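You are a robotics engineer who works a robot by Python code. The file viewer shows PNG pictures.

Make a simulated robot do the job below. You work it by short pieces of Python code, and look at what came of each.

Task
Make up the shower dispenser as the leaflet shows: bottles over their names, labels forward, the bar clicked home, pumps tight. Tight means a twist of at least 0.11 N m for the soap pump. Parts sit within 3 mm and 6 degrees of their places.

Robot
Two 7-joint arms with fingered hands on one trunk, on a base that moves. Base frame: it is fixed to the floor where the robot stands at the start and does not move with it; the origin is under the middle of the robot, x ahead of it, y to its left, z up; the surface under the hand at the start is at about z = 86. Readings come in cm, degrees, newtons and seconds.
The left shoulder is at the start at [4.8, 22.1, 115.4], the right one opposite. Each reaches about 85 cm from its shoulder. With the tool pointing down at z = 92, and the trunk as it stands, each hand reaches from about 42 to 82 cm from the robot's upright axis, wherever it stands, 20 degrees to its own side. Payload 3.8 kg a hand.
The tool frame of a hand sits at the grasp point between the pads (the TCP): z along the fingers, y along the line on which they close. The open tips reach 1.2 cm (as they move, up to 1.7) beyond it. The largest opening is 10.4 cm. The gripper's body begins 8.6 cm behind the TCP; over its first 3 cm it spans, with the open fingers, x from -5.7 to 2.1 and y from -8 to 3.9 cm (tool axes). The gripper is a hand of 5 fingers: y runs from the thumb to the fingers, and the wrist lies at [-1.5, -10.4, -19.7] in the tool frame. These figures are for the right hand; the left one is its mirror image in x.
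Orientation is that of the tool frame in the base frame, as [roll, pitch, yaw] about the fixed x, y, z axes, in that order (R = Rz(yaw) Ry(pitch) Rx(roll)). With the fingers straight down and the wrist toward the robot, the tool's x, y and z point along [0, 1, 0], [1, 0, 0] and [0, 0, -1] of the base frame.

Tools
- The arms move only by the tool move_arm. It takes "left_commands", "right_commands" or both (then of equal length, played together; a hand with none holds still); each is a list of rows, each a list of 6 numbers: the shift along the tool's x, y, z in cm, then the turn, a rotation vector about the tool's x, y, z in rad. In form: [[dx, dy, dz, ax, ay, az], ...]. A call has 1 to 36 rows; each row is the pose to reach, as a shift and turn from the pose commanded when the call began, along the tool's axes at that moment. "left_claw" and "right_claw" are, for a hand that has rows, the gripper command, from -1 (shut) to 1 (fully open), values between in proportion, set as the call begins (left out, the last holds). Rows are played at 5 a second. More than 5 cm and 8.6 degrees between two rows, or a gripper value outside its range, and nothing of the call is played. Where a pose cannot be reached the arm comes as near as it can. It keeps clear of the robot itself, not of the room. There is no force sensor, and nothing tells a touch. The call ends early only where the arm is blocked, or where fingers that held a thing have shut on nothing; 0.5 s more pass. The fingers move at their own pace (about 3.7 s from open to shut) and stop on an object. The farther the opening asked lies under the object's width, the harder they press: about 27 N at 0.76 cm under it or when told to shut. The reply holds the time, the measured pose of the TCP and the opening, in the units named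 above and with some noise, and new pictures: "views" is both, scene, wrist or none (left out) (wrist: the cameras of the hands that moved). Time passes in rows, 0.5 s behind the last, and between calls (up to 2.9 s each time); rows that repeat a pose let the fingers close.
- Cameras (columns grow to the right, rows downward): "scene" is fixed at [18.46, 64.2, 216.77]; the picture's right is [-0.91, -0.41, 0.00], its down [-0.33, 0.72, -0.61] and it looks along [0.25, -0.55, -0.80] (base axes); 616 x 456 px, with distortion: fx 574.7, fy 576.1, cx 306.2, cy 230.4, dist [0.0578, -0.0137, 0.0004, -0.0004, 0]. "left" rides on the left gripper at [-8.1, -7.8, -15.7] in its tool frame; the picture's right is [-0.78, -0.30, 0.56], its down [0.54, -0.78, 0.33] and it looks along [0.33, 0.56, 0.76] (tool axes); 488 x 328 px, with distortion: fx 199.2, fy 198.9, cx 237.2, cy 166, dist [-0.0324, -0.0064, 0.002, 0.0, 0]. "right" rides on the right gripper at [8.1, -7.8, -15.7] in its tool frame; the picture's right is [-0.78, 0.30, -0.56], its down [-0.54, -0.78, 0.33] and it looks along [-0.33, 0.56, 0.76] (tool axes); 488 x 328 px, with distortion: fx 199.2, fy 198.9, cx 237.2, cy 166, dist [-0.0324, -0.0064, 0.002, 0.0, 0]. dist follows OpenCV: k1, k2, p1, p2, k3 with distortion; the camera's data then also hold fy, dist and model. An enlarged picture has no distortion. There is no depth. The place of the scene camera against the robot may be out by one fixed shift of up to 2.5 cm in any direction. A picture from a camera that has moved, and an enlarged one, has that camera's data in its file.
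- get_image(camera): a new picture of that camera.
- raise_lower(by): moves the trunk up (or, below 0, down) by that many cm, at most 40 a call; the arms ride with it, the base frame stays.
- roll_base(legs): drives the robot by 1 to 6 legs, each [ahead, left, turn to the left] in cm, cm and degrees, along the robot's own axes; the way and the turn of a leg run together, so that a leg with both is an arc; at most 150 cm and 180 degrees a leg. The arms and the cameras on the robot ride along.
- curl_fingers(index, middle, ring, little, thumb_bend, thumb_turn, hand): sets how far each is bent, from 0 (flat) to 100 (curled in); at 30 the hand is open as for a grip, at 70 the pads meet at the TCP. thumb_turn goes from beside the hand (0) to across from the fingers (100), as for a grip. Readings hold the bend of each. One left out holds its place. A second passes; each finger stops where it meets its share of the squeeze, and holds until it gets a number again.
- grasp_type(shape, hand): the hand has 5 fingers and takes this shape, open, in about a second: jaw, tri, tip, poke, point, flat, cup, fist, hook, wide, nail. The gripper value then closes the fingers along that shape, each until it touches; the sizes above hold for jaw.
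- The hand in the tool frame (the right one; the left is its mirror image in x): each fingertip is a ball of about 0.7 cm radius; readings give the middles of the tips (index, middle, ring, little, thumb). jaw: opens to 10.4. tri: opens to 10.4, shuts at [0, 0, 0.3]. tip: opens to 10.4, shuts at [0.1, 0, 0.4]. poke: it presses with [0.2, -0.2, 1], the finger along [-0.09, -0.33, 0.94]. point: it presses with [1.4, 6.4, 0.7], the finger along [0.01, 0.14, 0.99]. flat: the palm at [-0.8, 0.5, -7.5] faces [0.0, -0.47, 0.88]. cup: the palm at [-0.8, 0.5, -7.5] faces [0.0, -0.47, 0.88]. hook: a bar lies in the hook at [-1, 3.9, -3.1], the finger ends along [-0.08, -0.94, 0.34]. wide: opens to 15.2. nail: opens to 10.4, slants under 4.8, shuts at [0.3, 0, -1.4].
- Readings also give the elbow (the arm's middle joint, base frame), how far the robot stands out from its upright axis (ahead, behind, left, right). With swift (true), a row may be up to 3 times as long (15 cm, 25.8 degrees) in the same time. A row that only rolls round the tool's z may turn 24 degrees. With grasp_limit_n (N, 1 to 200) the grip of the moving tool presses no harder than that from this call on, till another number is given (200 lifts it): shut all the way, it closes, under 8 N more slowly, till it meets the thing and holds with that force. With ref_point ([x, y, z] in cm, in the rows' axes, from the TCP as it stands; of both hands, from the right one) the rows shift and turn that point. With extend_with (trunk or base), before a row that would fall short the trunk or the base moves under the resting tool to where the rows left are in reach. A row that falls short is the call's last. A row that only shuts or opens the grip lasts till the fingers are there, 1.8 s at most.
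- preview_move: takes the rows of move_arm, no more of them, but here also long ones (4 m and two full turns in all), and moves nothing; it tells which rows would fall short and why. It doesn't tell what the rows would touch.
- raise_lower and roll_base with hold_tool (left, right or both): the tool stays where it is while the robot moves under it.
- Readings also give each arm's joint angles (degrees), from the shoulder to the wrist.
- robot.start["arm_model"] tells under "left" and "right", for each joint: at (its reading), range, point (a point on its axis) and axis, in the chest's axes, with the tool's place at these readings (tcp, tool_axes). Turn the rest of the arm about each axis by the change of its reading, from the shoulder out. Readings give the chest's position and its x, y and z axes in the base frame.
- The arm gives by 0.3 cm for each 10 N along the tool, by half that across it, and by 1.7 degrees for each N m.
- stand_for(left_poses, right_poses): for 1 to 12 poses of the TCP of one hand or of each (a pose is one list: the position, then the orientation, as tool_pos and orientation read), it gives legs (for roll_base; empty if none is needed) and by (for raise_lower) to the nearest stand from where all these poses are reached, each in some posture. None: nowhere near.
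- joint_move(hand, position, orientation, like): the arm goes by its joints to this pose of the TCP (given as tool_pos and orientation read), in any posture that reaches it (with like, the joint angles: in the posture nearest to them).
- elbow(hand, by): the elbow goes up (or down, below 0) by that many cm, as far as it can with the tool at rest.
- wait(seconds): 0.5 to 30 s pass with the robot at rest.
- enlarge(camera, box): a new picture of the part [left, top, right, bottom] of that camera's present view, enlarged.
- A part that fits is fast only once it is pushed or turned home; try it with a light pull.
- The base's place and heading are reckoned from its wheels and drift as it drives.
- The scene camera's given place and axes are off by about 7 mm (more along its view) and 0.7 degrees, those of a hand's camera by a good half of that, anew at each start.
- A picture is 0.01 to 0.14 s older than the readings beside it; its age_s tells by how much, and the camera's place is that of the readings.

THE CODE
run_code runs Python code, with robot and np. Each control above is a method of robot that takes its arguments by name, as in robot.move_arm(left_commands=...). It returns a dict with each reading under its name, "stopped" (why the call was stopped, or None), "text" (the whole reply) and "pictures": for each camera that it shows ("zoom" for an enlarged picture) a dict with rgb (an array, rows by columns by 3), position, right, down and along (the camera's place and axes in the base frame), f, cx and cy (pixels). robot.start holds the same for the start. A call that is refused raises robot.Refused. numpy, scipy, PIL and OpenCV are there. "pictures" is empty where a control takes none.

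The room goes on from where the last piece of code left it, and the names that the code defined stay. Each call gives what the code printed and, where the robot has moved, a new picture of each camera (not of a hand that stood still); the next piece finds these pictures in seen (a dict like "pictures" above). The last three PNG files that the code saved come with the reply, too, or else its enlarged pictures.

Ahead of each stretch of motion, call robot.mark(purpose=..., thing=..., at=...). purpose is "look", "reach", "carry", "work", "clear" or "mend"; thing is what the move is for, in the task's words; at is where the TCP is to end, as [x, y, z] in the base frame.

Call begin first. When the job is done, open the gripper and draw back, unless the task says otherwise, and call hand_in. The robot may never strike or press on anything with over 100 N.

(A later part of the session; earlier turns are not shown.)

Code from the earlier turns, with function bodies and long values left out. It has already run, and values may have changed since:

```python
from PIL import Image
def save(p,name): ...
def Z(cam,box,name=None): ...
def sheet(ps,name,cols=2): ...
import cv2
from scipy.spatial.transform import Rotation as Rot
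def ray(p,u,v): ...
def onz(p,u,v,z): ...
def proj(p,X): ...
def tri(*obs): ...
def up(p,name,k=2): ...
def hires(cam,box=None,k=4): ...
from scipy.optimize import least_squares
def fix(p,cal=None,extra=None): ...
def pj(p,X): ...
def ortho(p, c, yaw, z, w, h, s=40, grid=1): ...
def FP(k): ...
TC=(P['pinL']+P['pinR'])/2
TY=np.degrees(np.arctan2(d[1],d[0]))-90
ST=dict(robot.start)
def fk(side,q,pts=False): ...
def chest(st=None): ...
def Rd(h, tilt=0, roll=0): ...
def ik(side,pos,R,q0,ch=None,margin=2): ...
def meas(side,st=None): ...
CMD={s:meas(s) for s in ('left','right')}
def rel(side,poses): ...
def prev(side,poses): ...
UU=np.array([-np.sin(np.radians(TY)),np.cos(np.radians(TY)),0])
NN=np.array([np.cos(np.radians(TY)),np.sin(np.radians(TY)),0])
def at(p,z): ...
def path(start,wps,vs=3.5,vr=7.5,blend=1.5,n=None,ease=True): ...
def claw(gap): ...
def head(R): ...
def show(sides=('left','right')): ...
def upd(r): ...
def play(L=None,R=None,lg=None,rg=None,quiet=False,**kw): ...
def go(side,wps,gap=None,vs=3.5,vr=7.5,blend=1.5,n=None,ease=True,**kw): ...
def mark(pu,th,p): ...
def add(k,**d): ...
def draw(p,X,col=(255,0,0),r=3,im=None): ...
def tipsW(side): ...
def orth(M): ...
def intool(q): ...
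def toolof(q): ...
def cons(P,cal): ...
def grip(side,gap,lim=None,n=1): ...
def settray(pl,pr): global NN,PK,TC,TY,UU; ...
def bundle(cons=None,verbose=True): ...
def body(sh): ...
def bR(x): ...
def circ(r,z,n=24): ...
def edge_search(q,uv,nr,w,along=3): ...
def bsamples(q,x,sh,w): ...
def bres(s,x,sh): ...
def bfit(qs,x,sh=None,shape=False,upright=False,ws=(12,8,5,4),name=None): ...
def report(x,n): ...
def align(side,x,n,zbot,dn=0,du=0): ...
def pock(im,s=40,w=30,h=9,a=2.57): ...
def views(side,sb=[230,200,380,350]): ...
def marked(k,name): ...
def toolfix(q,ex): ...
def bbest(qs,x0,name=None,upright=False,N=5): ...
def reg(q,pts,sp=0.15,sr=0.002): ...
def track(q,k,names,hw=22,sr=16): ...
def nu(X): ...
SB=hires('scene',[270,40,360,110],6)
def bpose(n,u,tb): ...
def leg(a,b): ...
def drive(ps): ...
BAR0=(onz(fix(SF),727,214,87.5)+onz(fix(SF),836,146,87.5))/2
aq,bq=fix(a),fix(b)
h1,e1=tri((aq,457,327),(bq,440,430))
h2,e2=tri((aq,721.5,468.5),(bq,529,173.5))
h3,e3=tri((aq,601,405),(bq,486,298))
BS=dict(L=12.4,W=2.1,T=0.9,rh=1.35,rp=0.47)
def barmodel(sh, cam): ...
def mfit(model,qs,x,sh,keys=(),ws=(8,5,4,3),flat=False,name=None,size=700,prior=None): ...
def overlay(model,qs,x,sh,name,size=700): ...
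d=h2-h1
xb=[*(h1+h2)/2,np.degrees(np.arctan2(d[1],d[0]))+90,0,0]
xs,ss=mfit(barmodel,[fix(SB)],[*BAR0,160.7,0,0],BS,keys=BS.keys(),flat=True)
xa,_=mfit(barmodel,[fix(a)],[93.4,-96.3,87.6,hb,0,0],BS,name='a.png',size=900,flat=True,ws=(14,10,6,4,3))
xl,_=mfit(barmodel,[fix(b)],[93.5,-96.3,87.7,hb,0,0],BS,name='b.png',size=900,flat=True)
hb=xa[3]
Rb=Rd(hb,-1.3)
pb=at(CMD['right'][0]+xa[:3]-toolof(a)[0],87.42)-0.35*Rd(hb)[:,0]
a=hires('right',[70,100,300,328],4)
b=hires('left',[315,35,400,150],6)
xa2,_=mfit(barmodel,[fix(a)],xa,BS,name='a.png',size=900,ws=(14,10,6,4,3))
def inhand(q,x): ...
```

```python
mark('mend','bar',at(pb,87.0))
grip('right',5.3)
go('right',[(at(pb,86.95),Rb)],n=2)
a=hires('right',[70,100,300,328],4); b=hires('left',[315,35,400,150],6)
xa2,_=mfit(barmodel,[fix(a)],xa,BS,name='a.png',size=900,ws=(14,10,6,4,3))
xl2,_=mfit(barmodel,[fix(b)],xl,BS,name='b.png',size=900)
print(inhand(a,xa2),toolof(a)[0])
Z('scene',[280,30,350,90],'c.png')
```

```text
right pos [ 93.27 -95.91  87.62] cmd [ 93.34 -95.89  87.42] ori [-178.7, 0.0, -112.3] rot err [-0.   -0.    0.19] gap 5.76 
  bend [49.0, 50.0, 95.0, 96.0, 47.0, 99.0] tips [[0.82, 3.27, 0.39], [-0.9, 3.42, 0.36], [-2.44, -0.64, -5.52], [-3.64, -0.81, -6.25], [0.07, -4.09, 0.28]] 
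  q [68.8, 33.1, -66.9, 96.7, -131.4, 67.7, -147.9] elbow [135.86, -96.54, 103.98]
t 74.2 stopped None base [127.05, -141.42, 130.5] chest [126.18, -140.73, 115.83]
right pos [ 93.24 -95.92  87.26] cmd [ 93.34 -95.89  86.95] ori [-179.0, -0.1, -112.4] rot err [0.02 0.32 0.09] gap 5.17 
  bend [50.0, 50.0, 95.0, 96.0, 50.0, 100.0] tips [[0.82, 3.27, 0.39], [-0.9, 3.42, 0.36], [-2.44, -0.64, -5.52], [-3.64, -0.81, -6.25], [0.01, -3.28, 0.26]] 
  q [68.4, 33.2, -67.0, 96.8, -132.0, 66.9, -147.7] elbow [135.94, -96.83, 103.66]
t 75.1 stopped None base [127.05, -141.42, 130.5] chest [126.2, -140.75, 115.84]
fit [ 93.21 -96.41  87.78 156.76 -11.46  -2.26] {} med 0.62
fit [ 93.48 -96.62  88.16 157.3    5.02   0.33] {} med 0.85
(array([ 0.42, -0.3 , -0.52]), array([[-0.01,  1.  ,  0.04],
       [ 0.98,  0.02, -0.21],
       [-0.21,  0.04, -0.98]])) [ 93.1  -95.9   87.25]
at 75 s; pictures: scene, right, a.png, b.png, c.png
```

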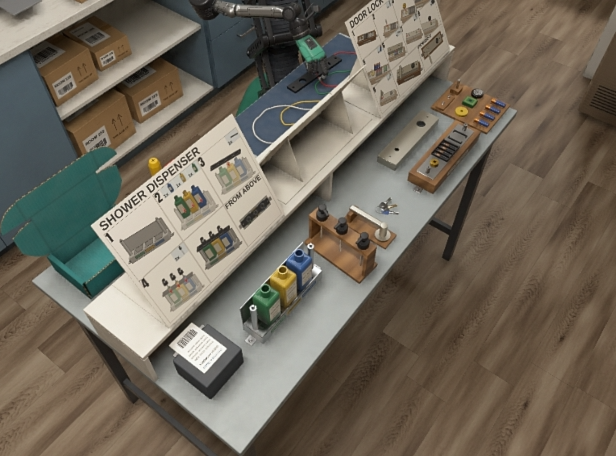

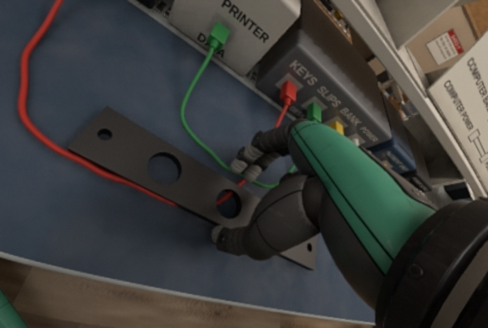

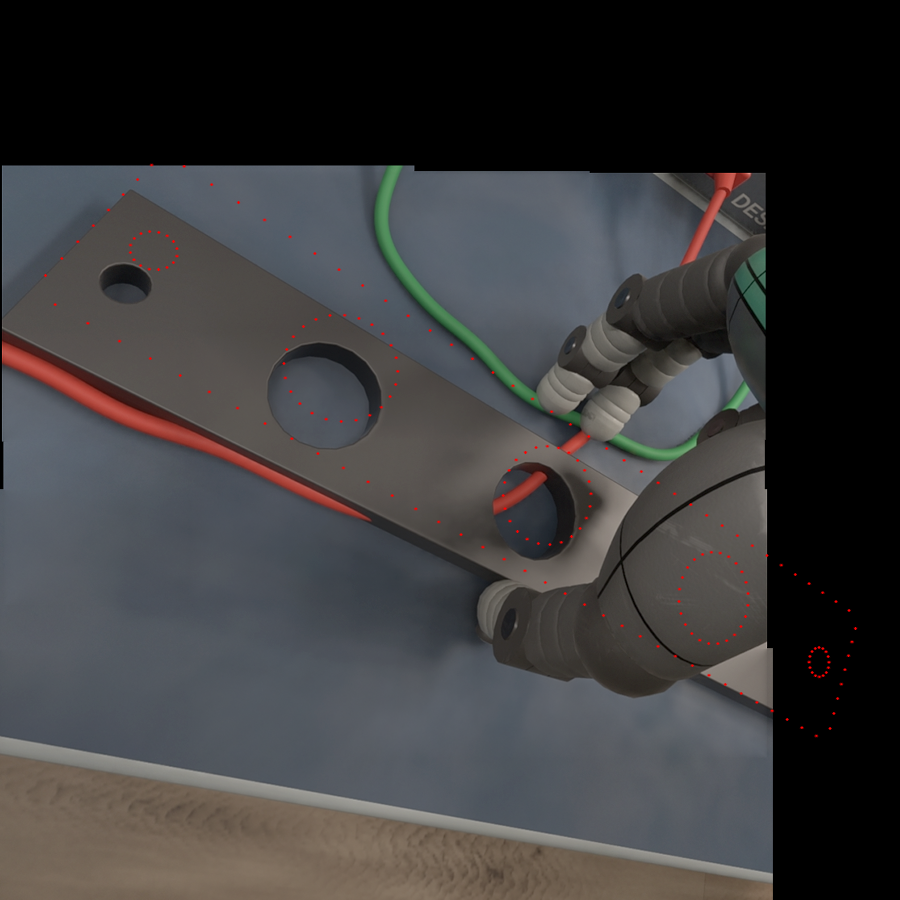

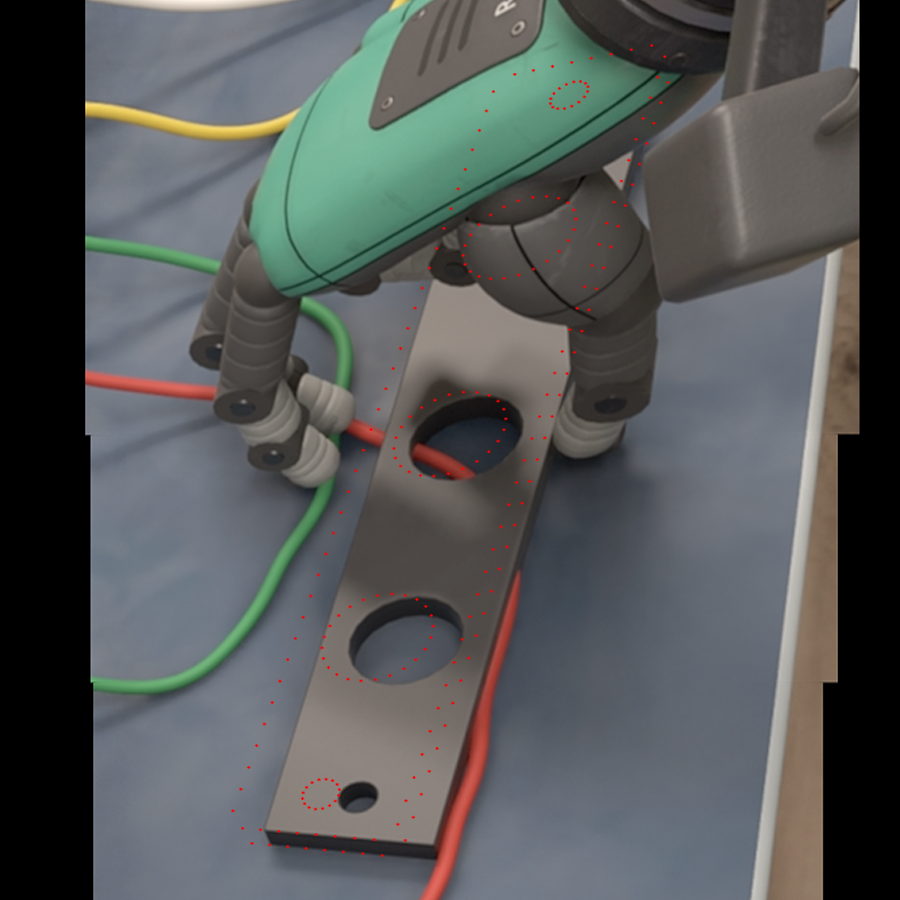

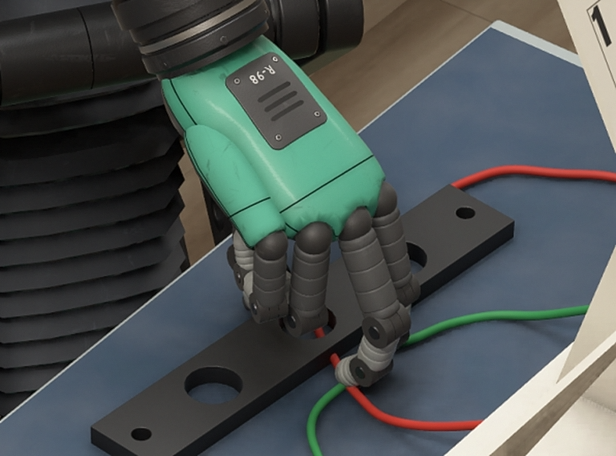

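```python
g=np.array([0.6,-0.25,0,2.5,0,0])
xa2,_=mfit(barmodel,[fix(a)],xa+g,BS,name='a.png',size=900,ws=(20,14,10,6,4,3),flat=True)
xl2,_=mfit(barmodel,[fix(b)],xl+g,BS,flat=True,ws=(14,10,6,4,3))
s=hires('scene',[270,35,360,105],6)
xs2,_=mfit(barmodel,[fix(s)],xs+g,BS,flat=True,ws=(10,6,4,3))
print(inhand(a,xa2))
t,Rr=inhand(a,xa2); tipsbar=(np.array(ST['right_fingertips'])[[0,1,4]]-t)@Rr; print(tipsbar)
ims=[]
for q,x in ((fix(b),xl2),(fix(s),xs2),(fix(a),xa2)):
    X=tipsbar@bR(x).T+x[:3]; uv=pj(q,X); c=pj(q,x[:3])[0]; rr=0.7*q['f']/((x[:3]-q['position'])@q['along']); k=38/rr
    M=np.array([[k,0,300-k*c[0]],[0,k,300-k*c[1]]]); im=cv2.warpAffine(q['rgb'],M,(600,600),flags=cv2.INTER_CUBIC); im=(255*(im/255.)**0.75).astype(np.uint8)
    for u in uv*k+M[:,2]: cv2.circle(im,(int(u[0]),int(u[1])),38,(255,0,0),1,cv2.LINE_AA)
    for u in pj(q,barmodel(BS,[0,0,1])[0]@bR(x).T+x[:3])*k+M[:,2]: cv2.circle(im,(int(u[0]),int(u[1])),1,(255,255,0),-1)
    ims.append(im)
sheet(ims,'b.png',3)
```

```text
fit [ 93.53 -96.49  87.25 159.65   0.01   0.  ] {} med 0.48
fit [ 93.85 -96.34  87.4  159.76   0.    -0.  ] {} med 0.48
fit [ 87.77 -90.53  88.19 162.8    0.     0.  ] {} med 0.01
(array([ 0.38, -0.62,  0.01]), array([[ 0.04,  1.  ,  0.  ],
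       [ 1.  , -0.04, -0.01],
       [-0.01,  0.  , -1.  ]]))
[[ 3.9   0.3  -0.44]
 [ 3.99 -1.43 -0.41]
 [-2.67 -0.27 -0.21]]
at 75 s; pictures: a.png, b.png
```

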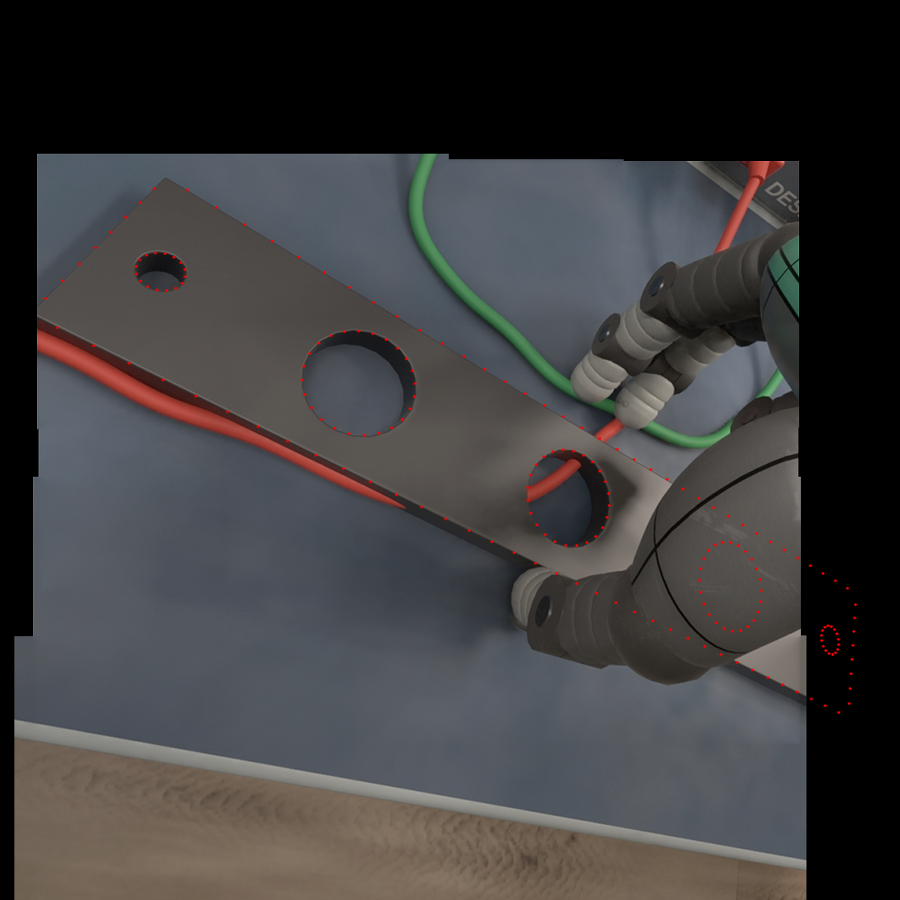

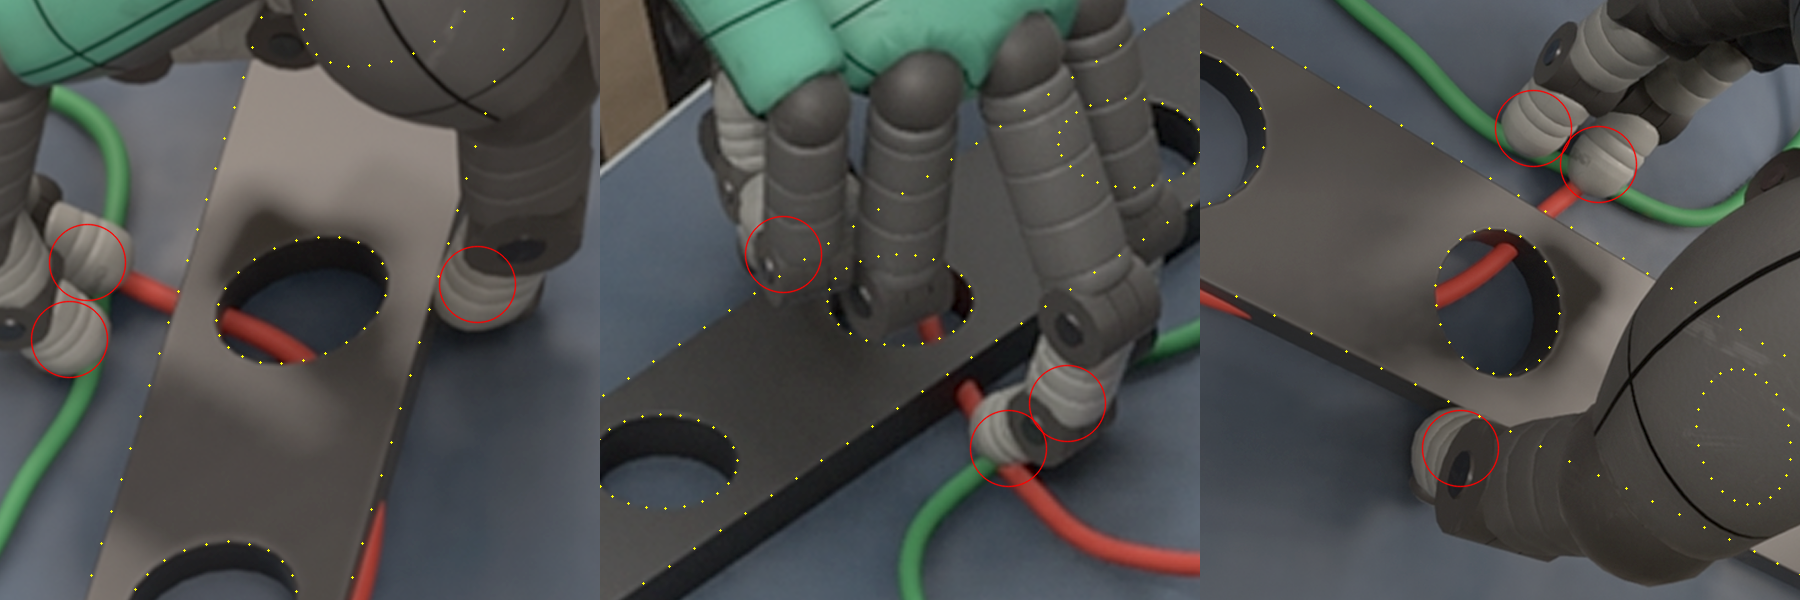

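```python
hb=159.65; Rb=Rd(hb,-3.0); pb2=pb-0.5*Rd(hb)[:,1]+0.15*Rd(hb)[:,0]
play(R=[(at(pb*0.3+pb2*0.7,87.3),Rb),(at(pb2,87.1),Rb),(at(pb2,86.8),Rb)])
grip('right',0,10)
a=hires('right',[60,100,320,328],4); b=hires('left',[315,35,400,150],6); s=hires('scene',[270,35,360,105],6)
xa2,_=mfit(barmodel,[fix(a)],xa2,BS,ws=(20,14,10,6,4,3),flat=True)
xl2,_=mfit(barmodel,[fix(b)],xl2,BS,flat=True,ws=(14,10,6,4,3))
xs2,_=mfit(barmodel,[fix(s)],xs2,BS,flat=True,ws=(10,6,4,3))
def tipview(pairs,name):
    t,Rr=inhand(a,xa2); tipsbar=(np.array(ST['right_fingertips'])[[0,1,4]]-t-[-0.1,0.1,0.2])@Rr; print('in hand',t,'tips on bar\n',tipsbar)
    ims=[]
    for q,x in pairs:
        X=tipsbar@bR(x).T+x[:3]; uv=pj(q,X); c=pj(q,x[:3])[0]; rr=0.7*q['f']/((x[:3]-q['position'])@q['along']); k=38/rr
        M=np.array([[k,0,300-k*c[0]],[0,k,300-k*c[1]]]); im=cv2.warpAffine(q['rgb'],M,(600,600),flags=cv2.INTER_CUBIC); im=(255*(im/255.)**0.75).astype(np.uint8)
        for u in uv*k+M[:,2]: cv2.circle(im,(int(u[0]),int(u[1])),38,(255,0,0),1,cv2.LINE_AA)
        for u in pj(q,barmodel(BS,[0,0,1])[0]@bR(x).T+x[:3])*k+M[:,2]: cv2.circle(im,(int(u[0]),int(u[1])),1,(255,255,0),-1)
        ims.append(im)
    sheet(ims,name,3)
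tipview(((fix(b),xl2),(fix(s),xs2),(fix(a),xa2)),'b.png')
```

```text
right pos [ 93.52 -96.1   87.32] cmd [ 93.76 -96.2   86.8 ] ori [-177.5, 0.1, -110.1] rot err [0.27 0.43 0.25] gap 5.33 
  bend [49.0, 49.0, 95.0, 96.0, 50.0, 100.0] tips [[0.81, 3.43, 0.48], [-0.89, 3.36, 0.29], [-2.44, -0.64, -5.52], [-3.64, -0.81, -6.25], [-0.06, -3.49, 0.28]] 
  q [68.1, 33.0, -66.0, 96.3, -129.7, 68.0, -151.4] elbow [135.61, -96.87, 103.46]
t 76.0 stopped None base [127.05, -141.41, 130.5] chest [126.19, -140.77, 115.83]
right pos [ 93.49 -96.13  87.32] cmd [ 93.76 -96.2   86.8 ] ori [-177.6, -0.1, -110.0] rot err [0.11 0.6  0.35] gap 3.8 
  bend [54.0, 55.0, 98.0, 100.0, 56.0, 100.0] tips [[0.78, 2.61, 0.46], [-0.92, 2.6, 0.39], [-2.52, -0.67, -6.03], [-3.67, -0.79, -6.6], [0.02, -2.59, 0.29]] 
  q [68.1, 33.0, -66.0, 96.4, -129.7, 67.8, -151.4] elbow [136.08, -96.79, 103.7]
t 77.8 stopped None base [127.05, -141.42, 130.5] chest [126.18, -140.77, 115.82]
fit [ 93.36 -96.44  87.33 158.4    0.01  -0.01] {} med 0.47
fit [ 93.72 -96.41  87.33 158.36   0.    -0.  ] {} med 0.47
fit [ 87.55 -90.53  88.18 161.56  -0.    -0.  ] {} med 0.01
in hand [ 0.3   0.01 -0.01] tips on bar
 [[ 2.47  0.65 -0.36]
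 [ 2.51 -1.05 -0.3 ]
 [-2.7  -0.26 -0.  ]]
at 78 s; pictures: scene, right, b.png
```

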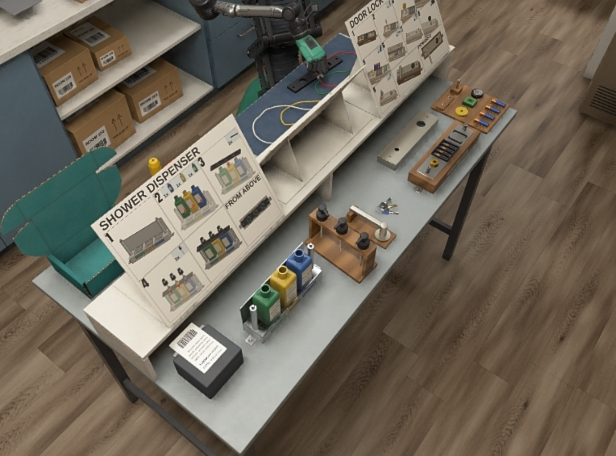

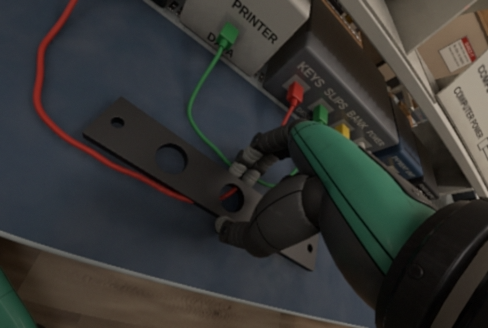

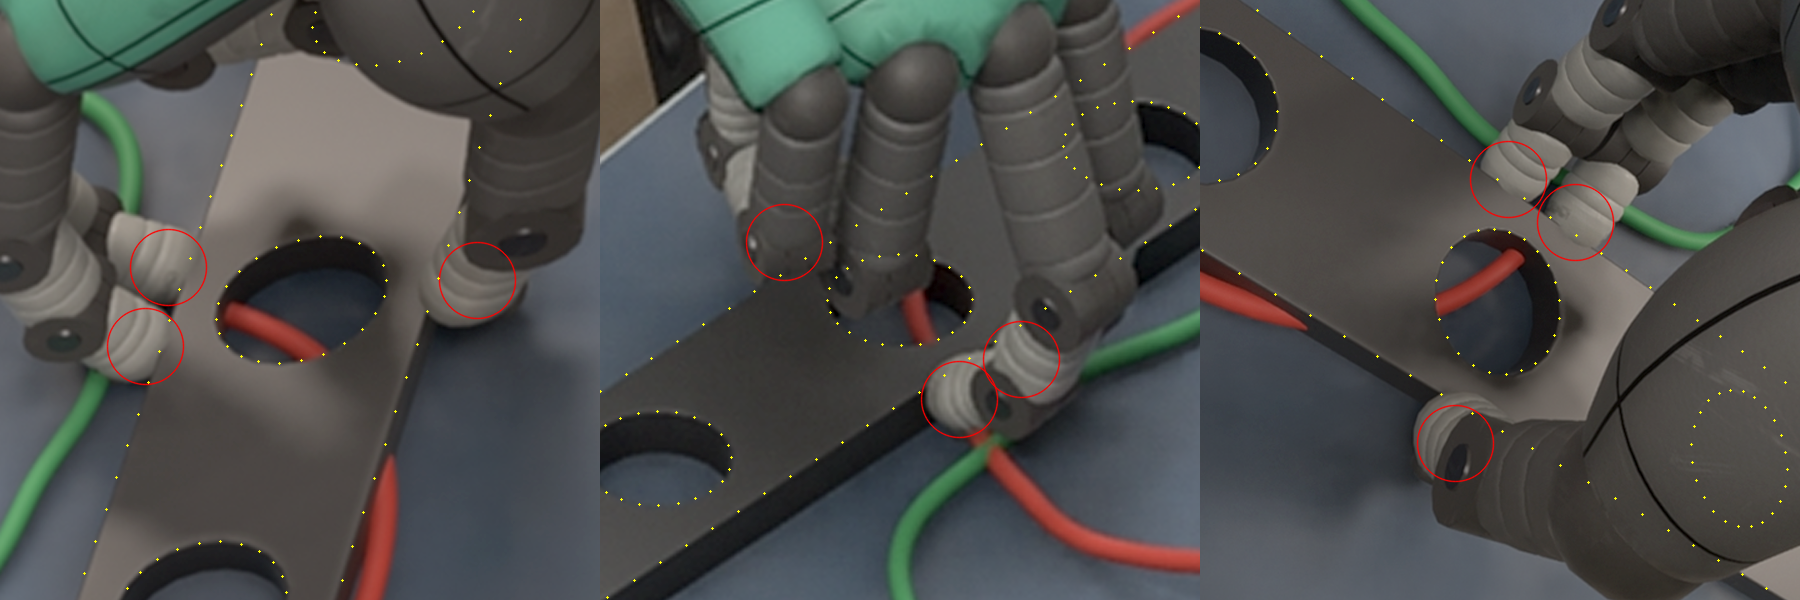

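```python
mark('carry','bar',at(TC,101))
go('right',[(at(pb2,90),Rb)],vs=0.7)
def barnow(x0,box=[50,90,325,328],name=None,ws=(20,14,10,6,4,3)):
    global a
    a=hires('right',box,4); p,R=toolof(a); t,Rr=x0
    x=np.array([*(p+R@t),*Rot.from_matrix(R@Rr).as_euler('ZYX',degrees=True)])
    x,_=mfit(barmodel,[fix(a)],x,BS,ws=ws,name=name,size=900); ih=inhand(a,x)
    print('in hand',ih[0],Rot.from_matrix(np.array([[0,1,0],[1,0,0],[0,0,-1]])@ih[1]).as_euler('ZYX',degrees=True)); return x,ih
IH0=inhand(a,xa2); print(IH0[0],Rot.from_matrix(np.array([[0,1,0],[1,0,0],[0,0,-1]])@IH0[1]).as_euler('ZYX',degrees=True))
xa3,IH=barnow(IH0,name='a.png')
b=hires('left',[315,25,410,150],6); save(b,'b.png'); Z('scene',[275,25,355,95],'c.png')
```

```text
right pos [ 93.55 -96.32  90.13] cmd [ 93.76 -96.2   90.  ] ori [-177.1, -0.2, -110.1] rot err [-0.15  0.16  0.25] gap 3.76 
  bend [55.0, 56.0, 100.0, 100.0, 56.0, 100.0] tips [[0.87, 2.72, 0.33], [-0.92, 2.6, 0.39], [-2.47, -0.45, -6.47], [-3.65, -0.6, -7.01], [0.02, -2.59, 0.29]] 
  q [70.9, 32.9, -64.9, 97.2, -127.0, 71.5, -151.3] elbow [135.4, -96.48, 104.6]
t 79.6 stopped None base [127.05, -141.42, 130.5] chest [126.16, -140.71, 115.82]
[ 0.3   0.01 -0.01] [-1.57 -2.14 -0.07]
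fit [ 93.49 -96.45  90.07 158.     0.47   0.87] {} med 0.46
in hand [ 0.3  -0.05  0.05] [-1.89 -2.42  0.79]
at 80 s; pictures: scene, right, a.png, b.png, c.png
```

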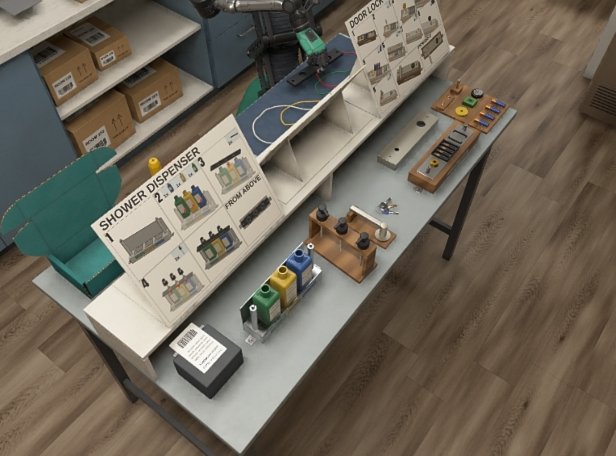

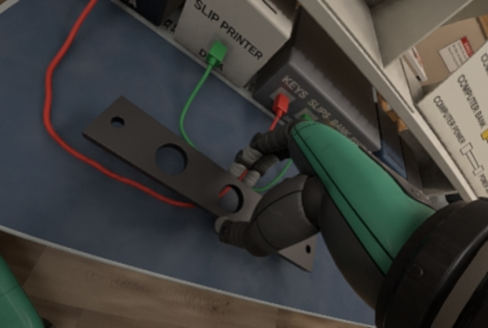

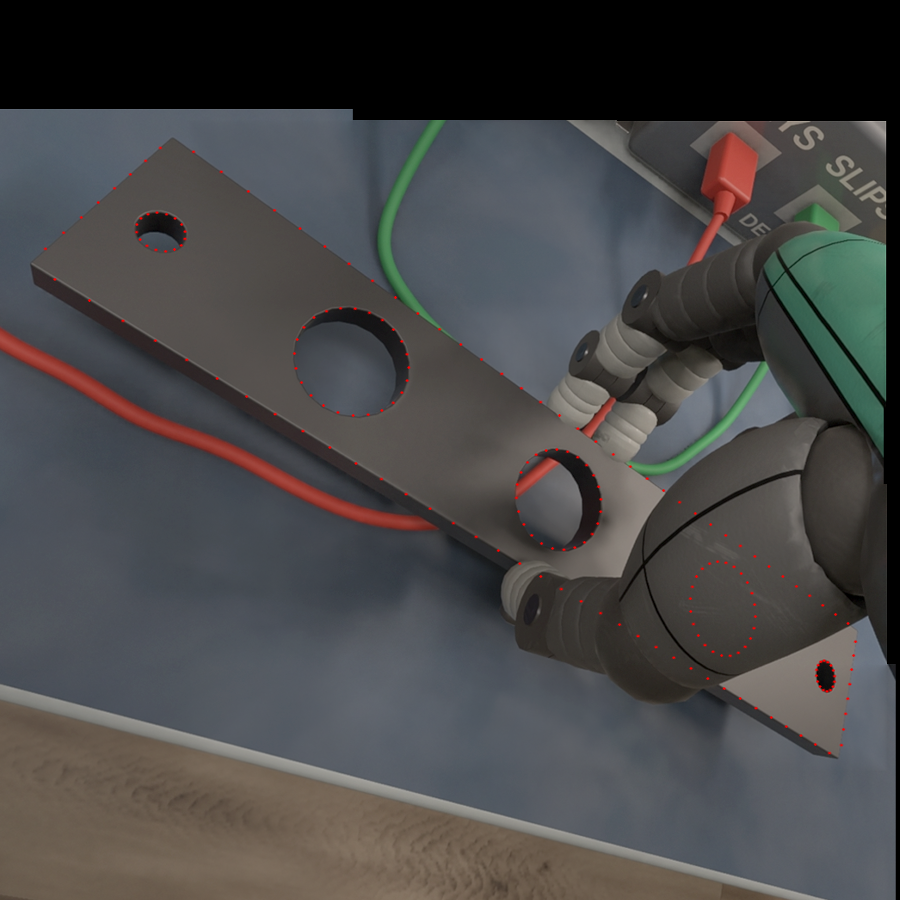

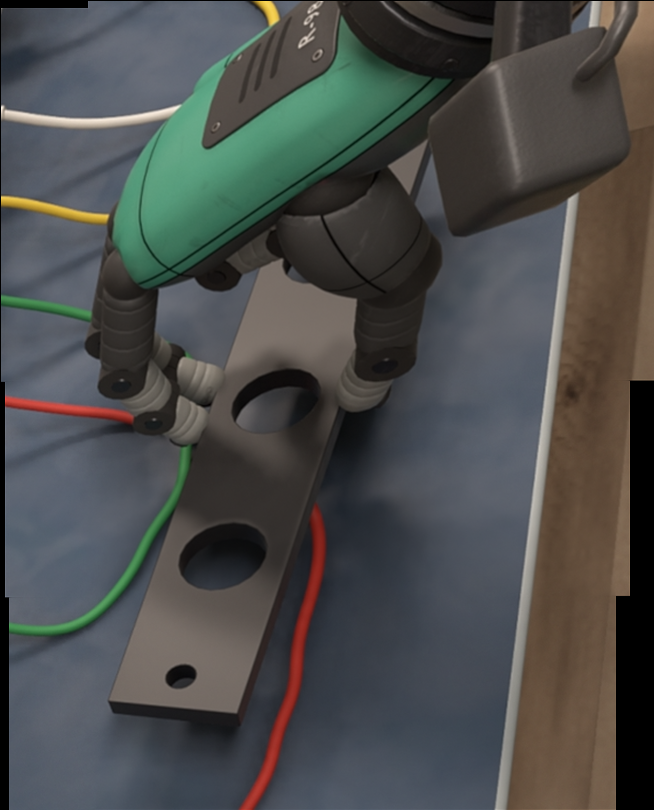

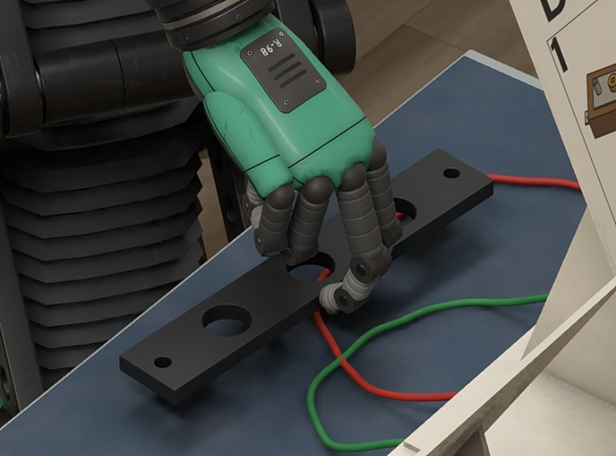

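```python
upd(robot.wait(seconds=5)); show(['right'])
a_old=a
xa3,IH2=barnow(IH,ws=(6,4,3))
xa3,IH2=barnow(IH2,ws=(6,4,3))
Image.fromarray(np.dstack([a_old['rgb'][...,1],a['rgb'][...,1],a['rgb'][...,1]])).save('a.png')
```

```text
right pos [ 93.55 -96.32  90.1 ] cmd [ 93.76 -96.2   90.  ] ori [-177.1, -0.2, -110.1] rot err [-0.15  0.16  0.25] gap 3.75 
  bend [55.0, 56.0, 100.0, 100.0, 56.0, 100.0] tips [[0.87, 2.72, 0.33], [-0.92, 2.6, 0.39], [-2.47, -0.45, -6.47], [-3.65, -0.6, -7.01], [-0.03, -2.64, 0.26]] 
  q [70.9, 32.9, -64.9, 97.2, -127.0, 71.5, -151.3] elbow [135.4, -96.48, 104.6]
t 84.6 stopped None base [127.05, -141.42, 130.5] chest [126.16, -140.71, 115.82]
fit [ 93.51 -96.43  90.05 158.73   0.84  -0.21] {} med 0.39
in hand [ 0.27 -0.06  0.05] [-1.16 -2.05 -0.31]
fit [ 93.51 -96.43  90.05 158.76   0.84  -0.19] {} med 0.44
in hand [ 0.27 -0.06  0.05] [-1.14 -2.06 -0.29]
at 85 s; pictures: scene, a.png
```

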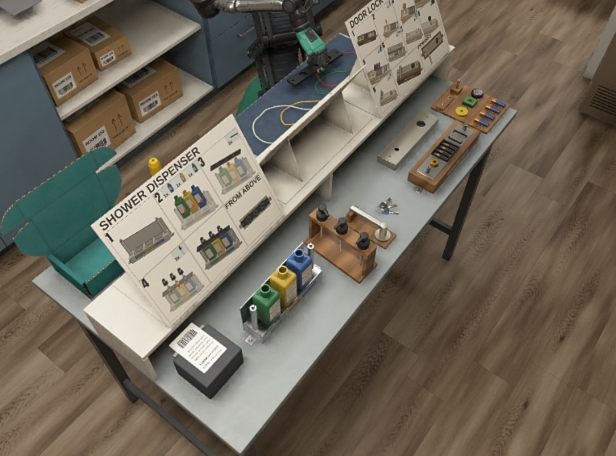

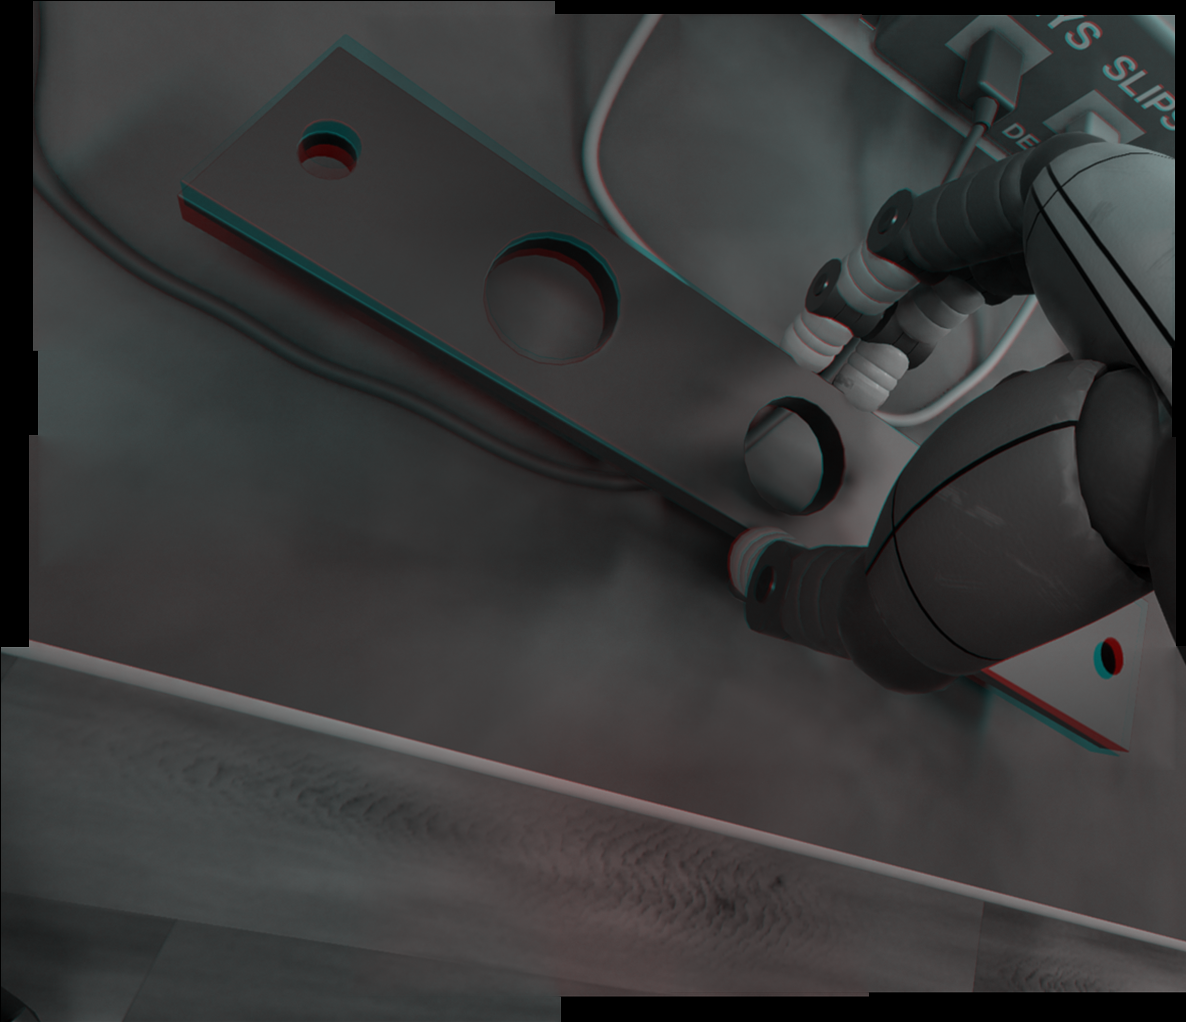

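```python
def rb(p,h,tilt=0):
    b=ST['robot x, y, heading']; return Rot.from_euler('z',b[2],degrees=True).apply(p)+at(b,0),Rd(h+b[2],tilt)
p,R=CMD['right']
go('right',[(at(p,97),R),rb([41,-15,111],10,-2.1)],vs=2.2,vr=4,blend=3)
xa3,IH2=barnow(IH2,ws=(10,6,4,3))
print(prev('right',[rb([50,4,106],8),rb([51.4,12,106],8),rb([51.4,12,100.7],8)]).split('\n')[0])
for y in (5.7,12,18.3):
    qq=np.array(ST['left_joint angles']); qq,e=ik('left',*rb([51.4,y,103],-15),qq); out=[]
    for sg in (-1,1):
        q1=qq.copy(); h=-15
        while abs(h)<270:
            q2,e=ik('left',*rb([51.4,y,103],h+sg*10),q1)
            if e>0.1: break
            h+=sg*10; q1=q2
        out.append((h,q1.round()))
    print(y,out)
print(ik('right',*rb([51.4,12,101],8),np.array(ST['right_joint angles'])))
```

```text
right pos [ 111.74 -100.57  111.05] cmd [ 111.83 -100.5   111.  ] ori [-178.1, -0.3, -129.2] rot err [-0.11  0.34  0.3 ] gap 3.75 
  bend [55.0, 56.0, 100.0, 100.0, 56.0, 100.0] tips [[0.87, 2.72, 0.33], [-0.92, 2.6, 0.39], [-2.47, -0.45, -6.47], [-3.65, -0.6, -7.01], [-0.03, -2.64, 0.26]] 
  q [87.1, 56.2, -46.6, 131.0, -102.9, 102.1, -124.6] elbow [146.29, -94.55, 114.22]
t 88.3 stopped None base [127.05, -141.42, 130.5] chest [126.19, -140.72, 115.81]
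fit [ 111.5  -100.7   110.9   139.92   -0.1    -0.02] {} med 0.48
in hand [ 0.27 -0.05  0.05] [-1.04 -2.06 -0.25]
every row is in reach
5.7 [(-175, array([ 119.,    2., -127.,   43.,  154., -113., -139.])), (135, array([ 129.,  -11., -144.,   50.,  148., -113.,  170.]))]
12 [(-195, array([ 127.,    3., -142.,   52.,  154., -113., -166.])), (135, array([ 132.,    1., -141.,   61.,  140., -110.,  170.]))]
18.3 [(-195, array([ 128.,   12., -139.,   58.,  146., -113., -168.])), (135, array([ 131.,   13., -136.,   69.,  130., -111.,  170.]))]
(array([  90.59,    5.68,  -74.03,   90.21, -132.74,   93.06, -111.38]), np.float64(0.0010022348110692218))
at 88 s; pictures: scene, right, 579_zoom.png, 580_zoom.png, 581_zoom.png
```

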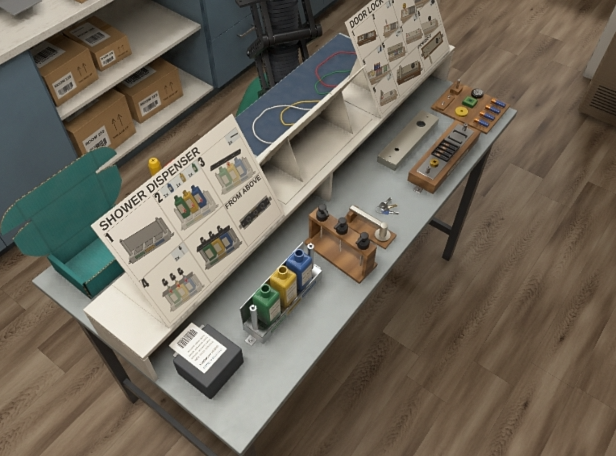

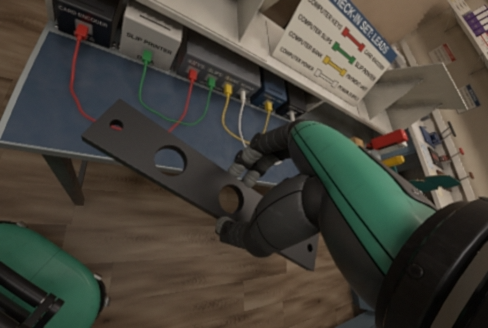

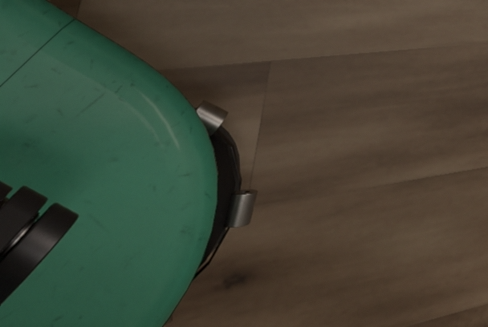

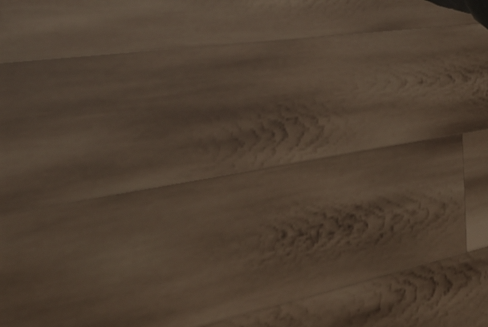

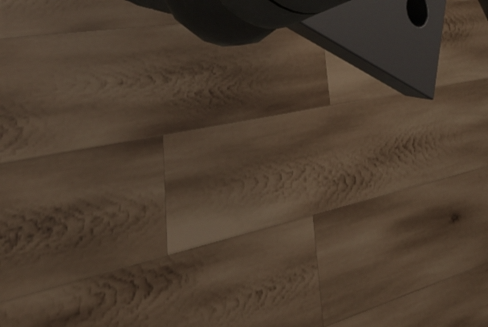

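```python
DR=(np.array([87.46,-91.06,0]),np.array([93.3,-96.25,0]),-3.18)
def t2o(b):
    X=Rot.from_euler('z',DR[2],degrees=True).apply(at(b,0)-DR[0])+DR[1]; return np.array([X[0],X[1],b[2]+DR[2]])
def o2t(b):
    X=Rot.from_euler('z',-DR[2],degrees=True).apply(at(b,0)-DR[1])+DR[0]; return np.array([X[0],X[1],b[2]-DR[2]])
bt=o2t(ST['robot x, y, heading']); print(nu(at(bt,0)),bt[2]-TY)
r=drive([t2o(bpose(108,-156,90)),t2o(bpose(32,-155,90)),t2o(bpose(-8,-92,3))])
xa3,IH2=barnow(IH2,ws=(10,6,4,3))
b=hires('left',[150,0,488,260],3); save(b,'b.png')
```

```text
[ 148.46 -106.23    0.  ] 145.45186624669898
[[-26.24  61.33 -55.45]
 [  1.    76.     0.  ]
 [ 20.03  79.83 -87.  ]] goal [-20.44 -87.3  -11.95]
left pos [ 17.71 -70.48 116.17] cmd [ 18.17 -70.34 116.  ] ori [179.7, 0.0, 65.2] rot err [-0.13 -0.27  0.4 ] gap 4.35 
  bend [53.0, 53.0, 95.0, 96.0, 53.0, 100.0] tips [[-0.9, 2.89, 0.37], [0.82, 2.89, 0.43], [2.43, -0.65, -5.65], [3.69, -0.89, -6.15], [0.0, -3.01, 0.34]] 
  q [95.9, 78.0, -46.8, 126.7, 93.7, -92.6, 34.4] elbow [-4.41, -41.24, 116.86]
right pos [  11.98 -110.08  111.01] cmd [  11.8  -110.11  111.  ] ori [-177.9, -0.3, 90.6] rot err [0.3 0.  0.7] gap 3.79 
  bend [54.0, 56.0, 100.0, 100.0, 55.0, 100.0] tips [[0.87, 2.72, 0.33], [-1.03, 2.63, 0.38], [-2.47, -0.45, -6.47], [-3.65, -0.6, -7.01], [0.1, -2.64, 0.24]] 
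  q [87.1, 56.1, -46.6, 130.9, -102.9, 102.1, -124.7] elbow [-11.0, -136.85, 114.3]
t 101.9 stopped None base [-25.93, -88.15, -10.1] chest [-24.86, -88.29, 115.95]
bench [ -7.4  -91.59   0.  ] 1.6718662466989773 [47.5, 39.2, 57.4, 52.6]
fit [  11.9  -109.75  110.82   -1.99    0.32   -0.22] {} med 0.49
in hand [ 0.29 -0.04  0.05] [-2.51 -1.62 -0.32]
at 102 s; pictures: scene, right, left, b.png
```

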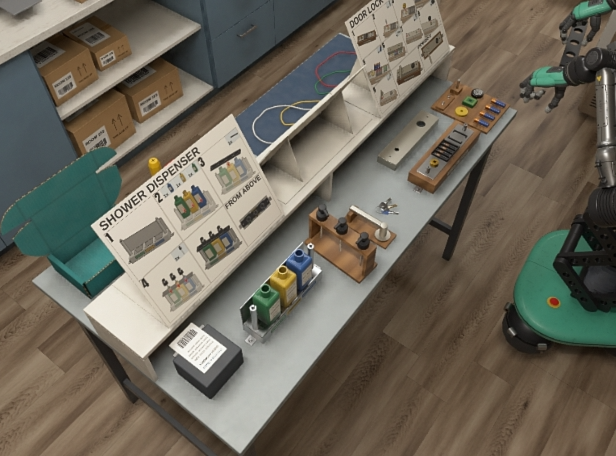

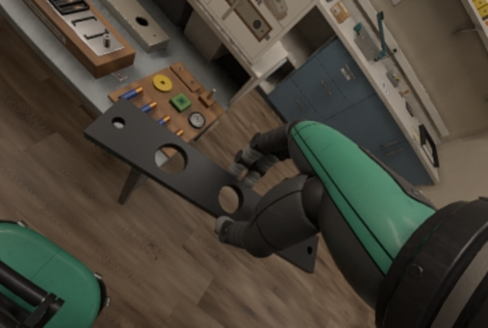

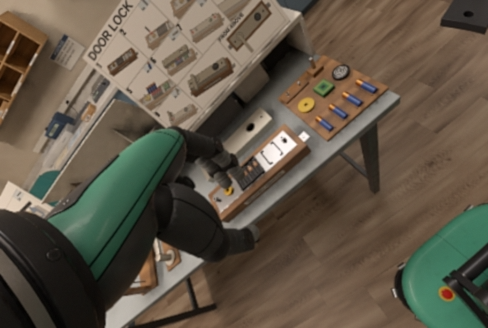

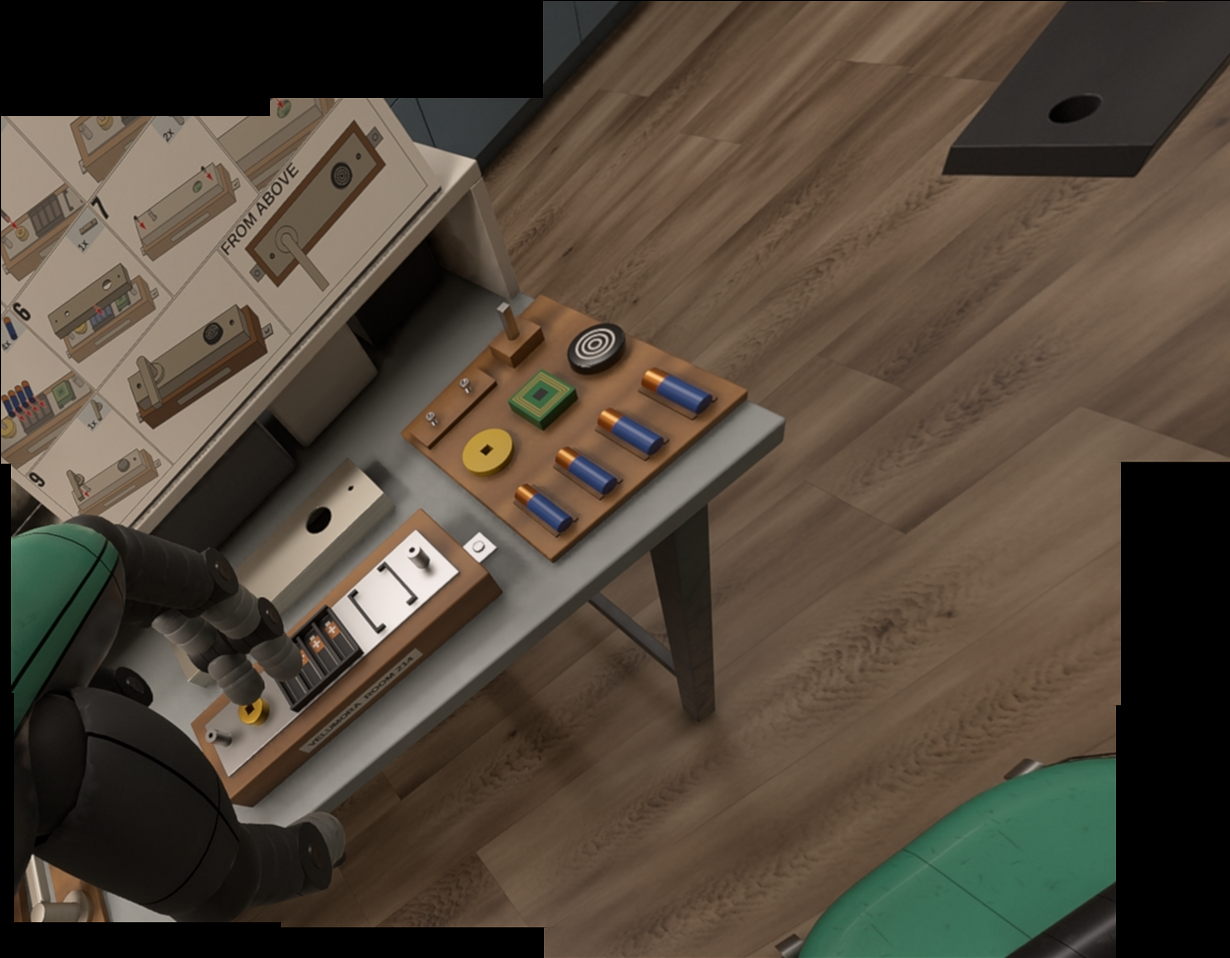

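```python
c=onz(fix(b),784,419,86.5); e=onz(fix(b),400,750,86.5); print(nu(c),nu(e)); d=nu(e)-nu(c); ang=np.degrees(np.arctan2(d[1],d[0]))-90.24; print(ang, nu(onz(fix(b),476,160,100)))
Image.fromarray(ortho(fix(b),c+20*UU+5*NN,TY,86.5,60,30,18,grid=5)).save('a.png')
```

```text
[ 41.05 -97.03  86.5 ] [ 41.94 -61.81  86.5 ]
-1.6952611479482158 [ 67.87 -98.5  100.  ]
at 102 s; pictures: a.png
```

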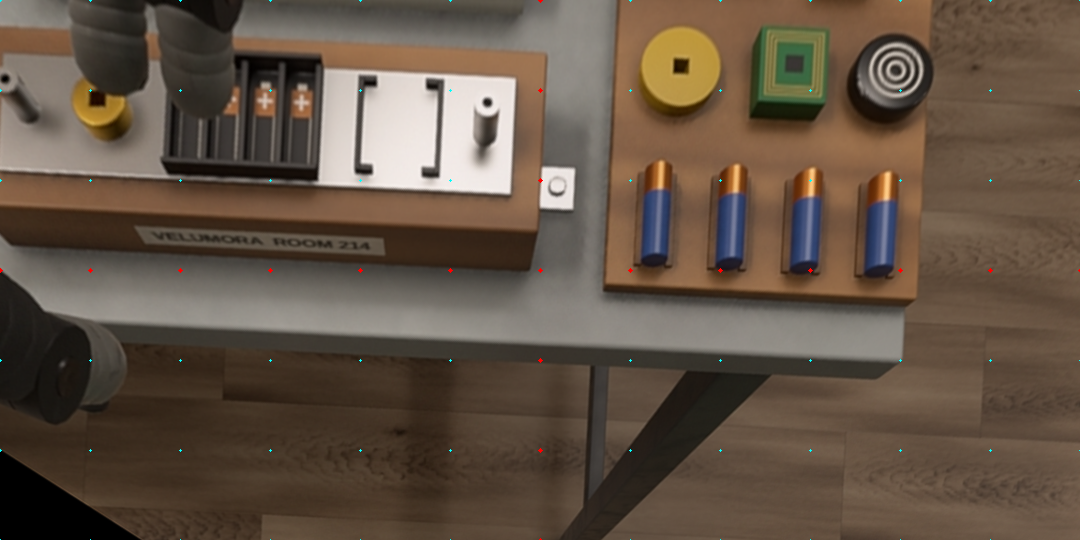

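```python
DR=(at(bpose(39.05,-97.34,0),0),at(c,0),-1.7)
r=drive([t2o(bpose(1.5,4,-8))])
xa3,IH2=barnow(IH2,ws=(10,6,4,3))
L7=hires('left',[200,0,488,230],4); R7=hires('right',[0,0,330,300],4); save(L7,'a.png'); save(R7,'b.png')
```

```text
[[  7.11  97.86 -11.37]] goal [  7.48   3.93 -21.47]
left pos [ 52.85  13.33 116.13] cmd [ 53.45  13.75 116.  ] ori [179.8, 0.0, 54.4] rot err [-0.12 -0.16  0.3 ] gap 4.35 
  bend [53.0, 53.0, 95.0, 96.0, 53.0, 100.0] tips [[-0.9, 2.89, 0.37], [0.82, 2.89, 0.43], [2.43, -0.65, -5.65], [3.69, -0.89, -6.15], [0.0, -3.01, 0.34]] 
  q [95.9, 78.0, -46.8, 126.7, 93.7, -92.6, 34.4] elbow [36.66, 46.81, 117.17]
right pos [ 39.56 -24.39 110.99] cmd [ 39.81 -24.14 111.  ] ori [-177.9, -0.3, 79.8] rot err [ 0.29 -0.05  0.6 ] gap 3.65 
  bend [54.0, 56.0, 100.0, 100.0, 57.0, 100.0] tips [[0.87, 2.72, 0.33], [-0.92, 2.63, 0.34], [-2.47, -0.45, -6.47], [-3.65, -0.6, -7.01], [0.01, -2.52, 0.34]] 
  q [87.1, 56.1, -46.6, 130.9, -102.9, 102.1, -124.7] elbow [12.28, -46.35, 113.93]
t 107.6 stopped None base [6.81, 4.44, -20.8] chest [7.5, 3.77, 115.85]
bench [5.76 5.74 0.  ] -9.028133753301024 [47.5, 38.7, 57.4, 52.7]
fit [ 39.62 -24.12 110.84 -11.96  -0.6   -0.61] {} med 0.49
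in hand [ 0.26 -0.06  0.09] [-1.83 -2.62 -0.73]
at 108 s; pictures: scene, right, left, a.png, b.png
```

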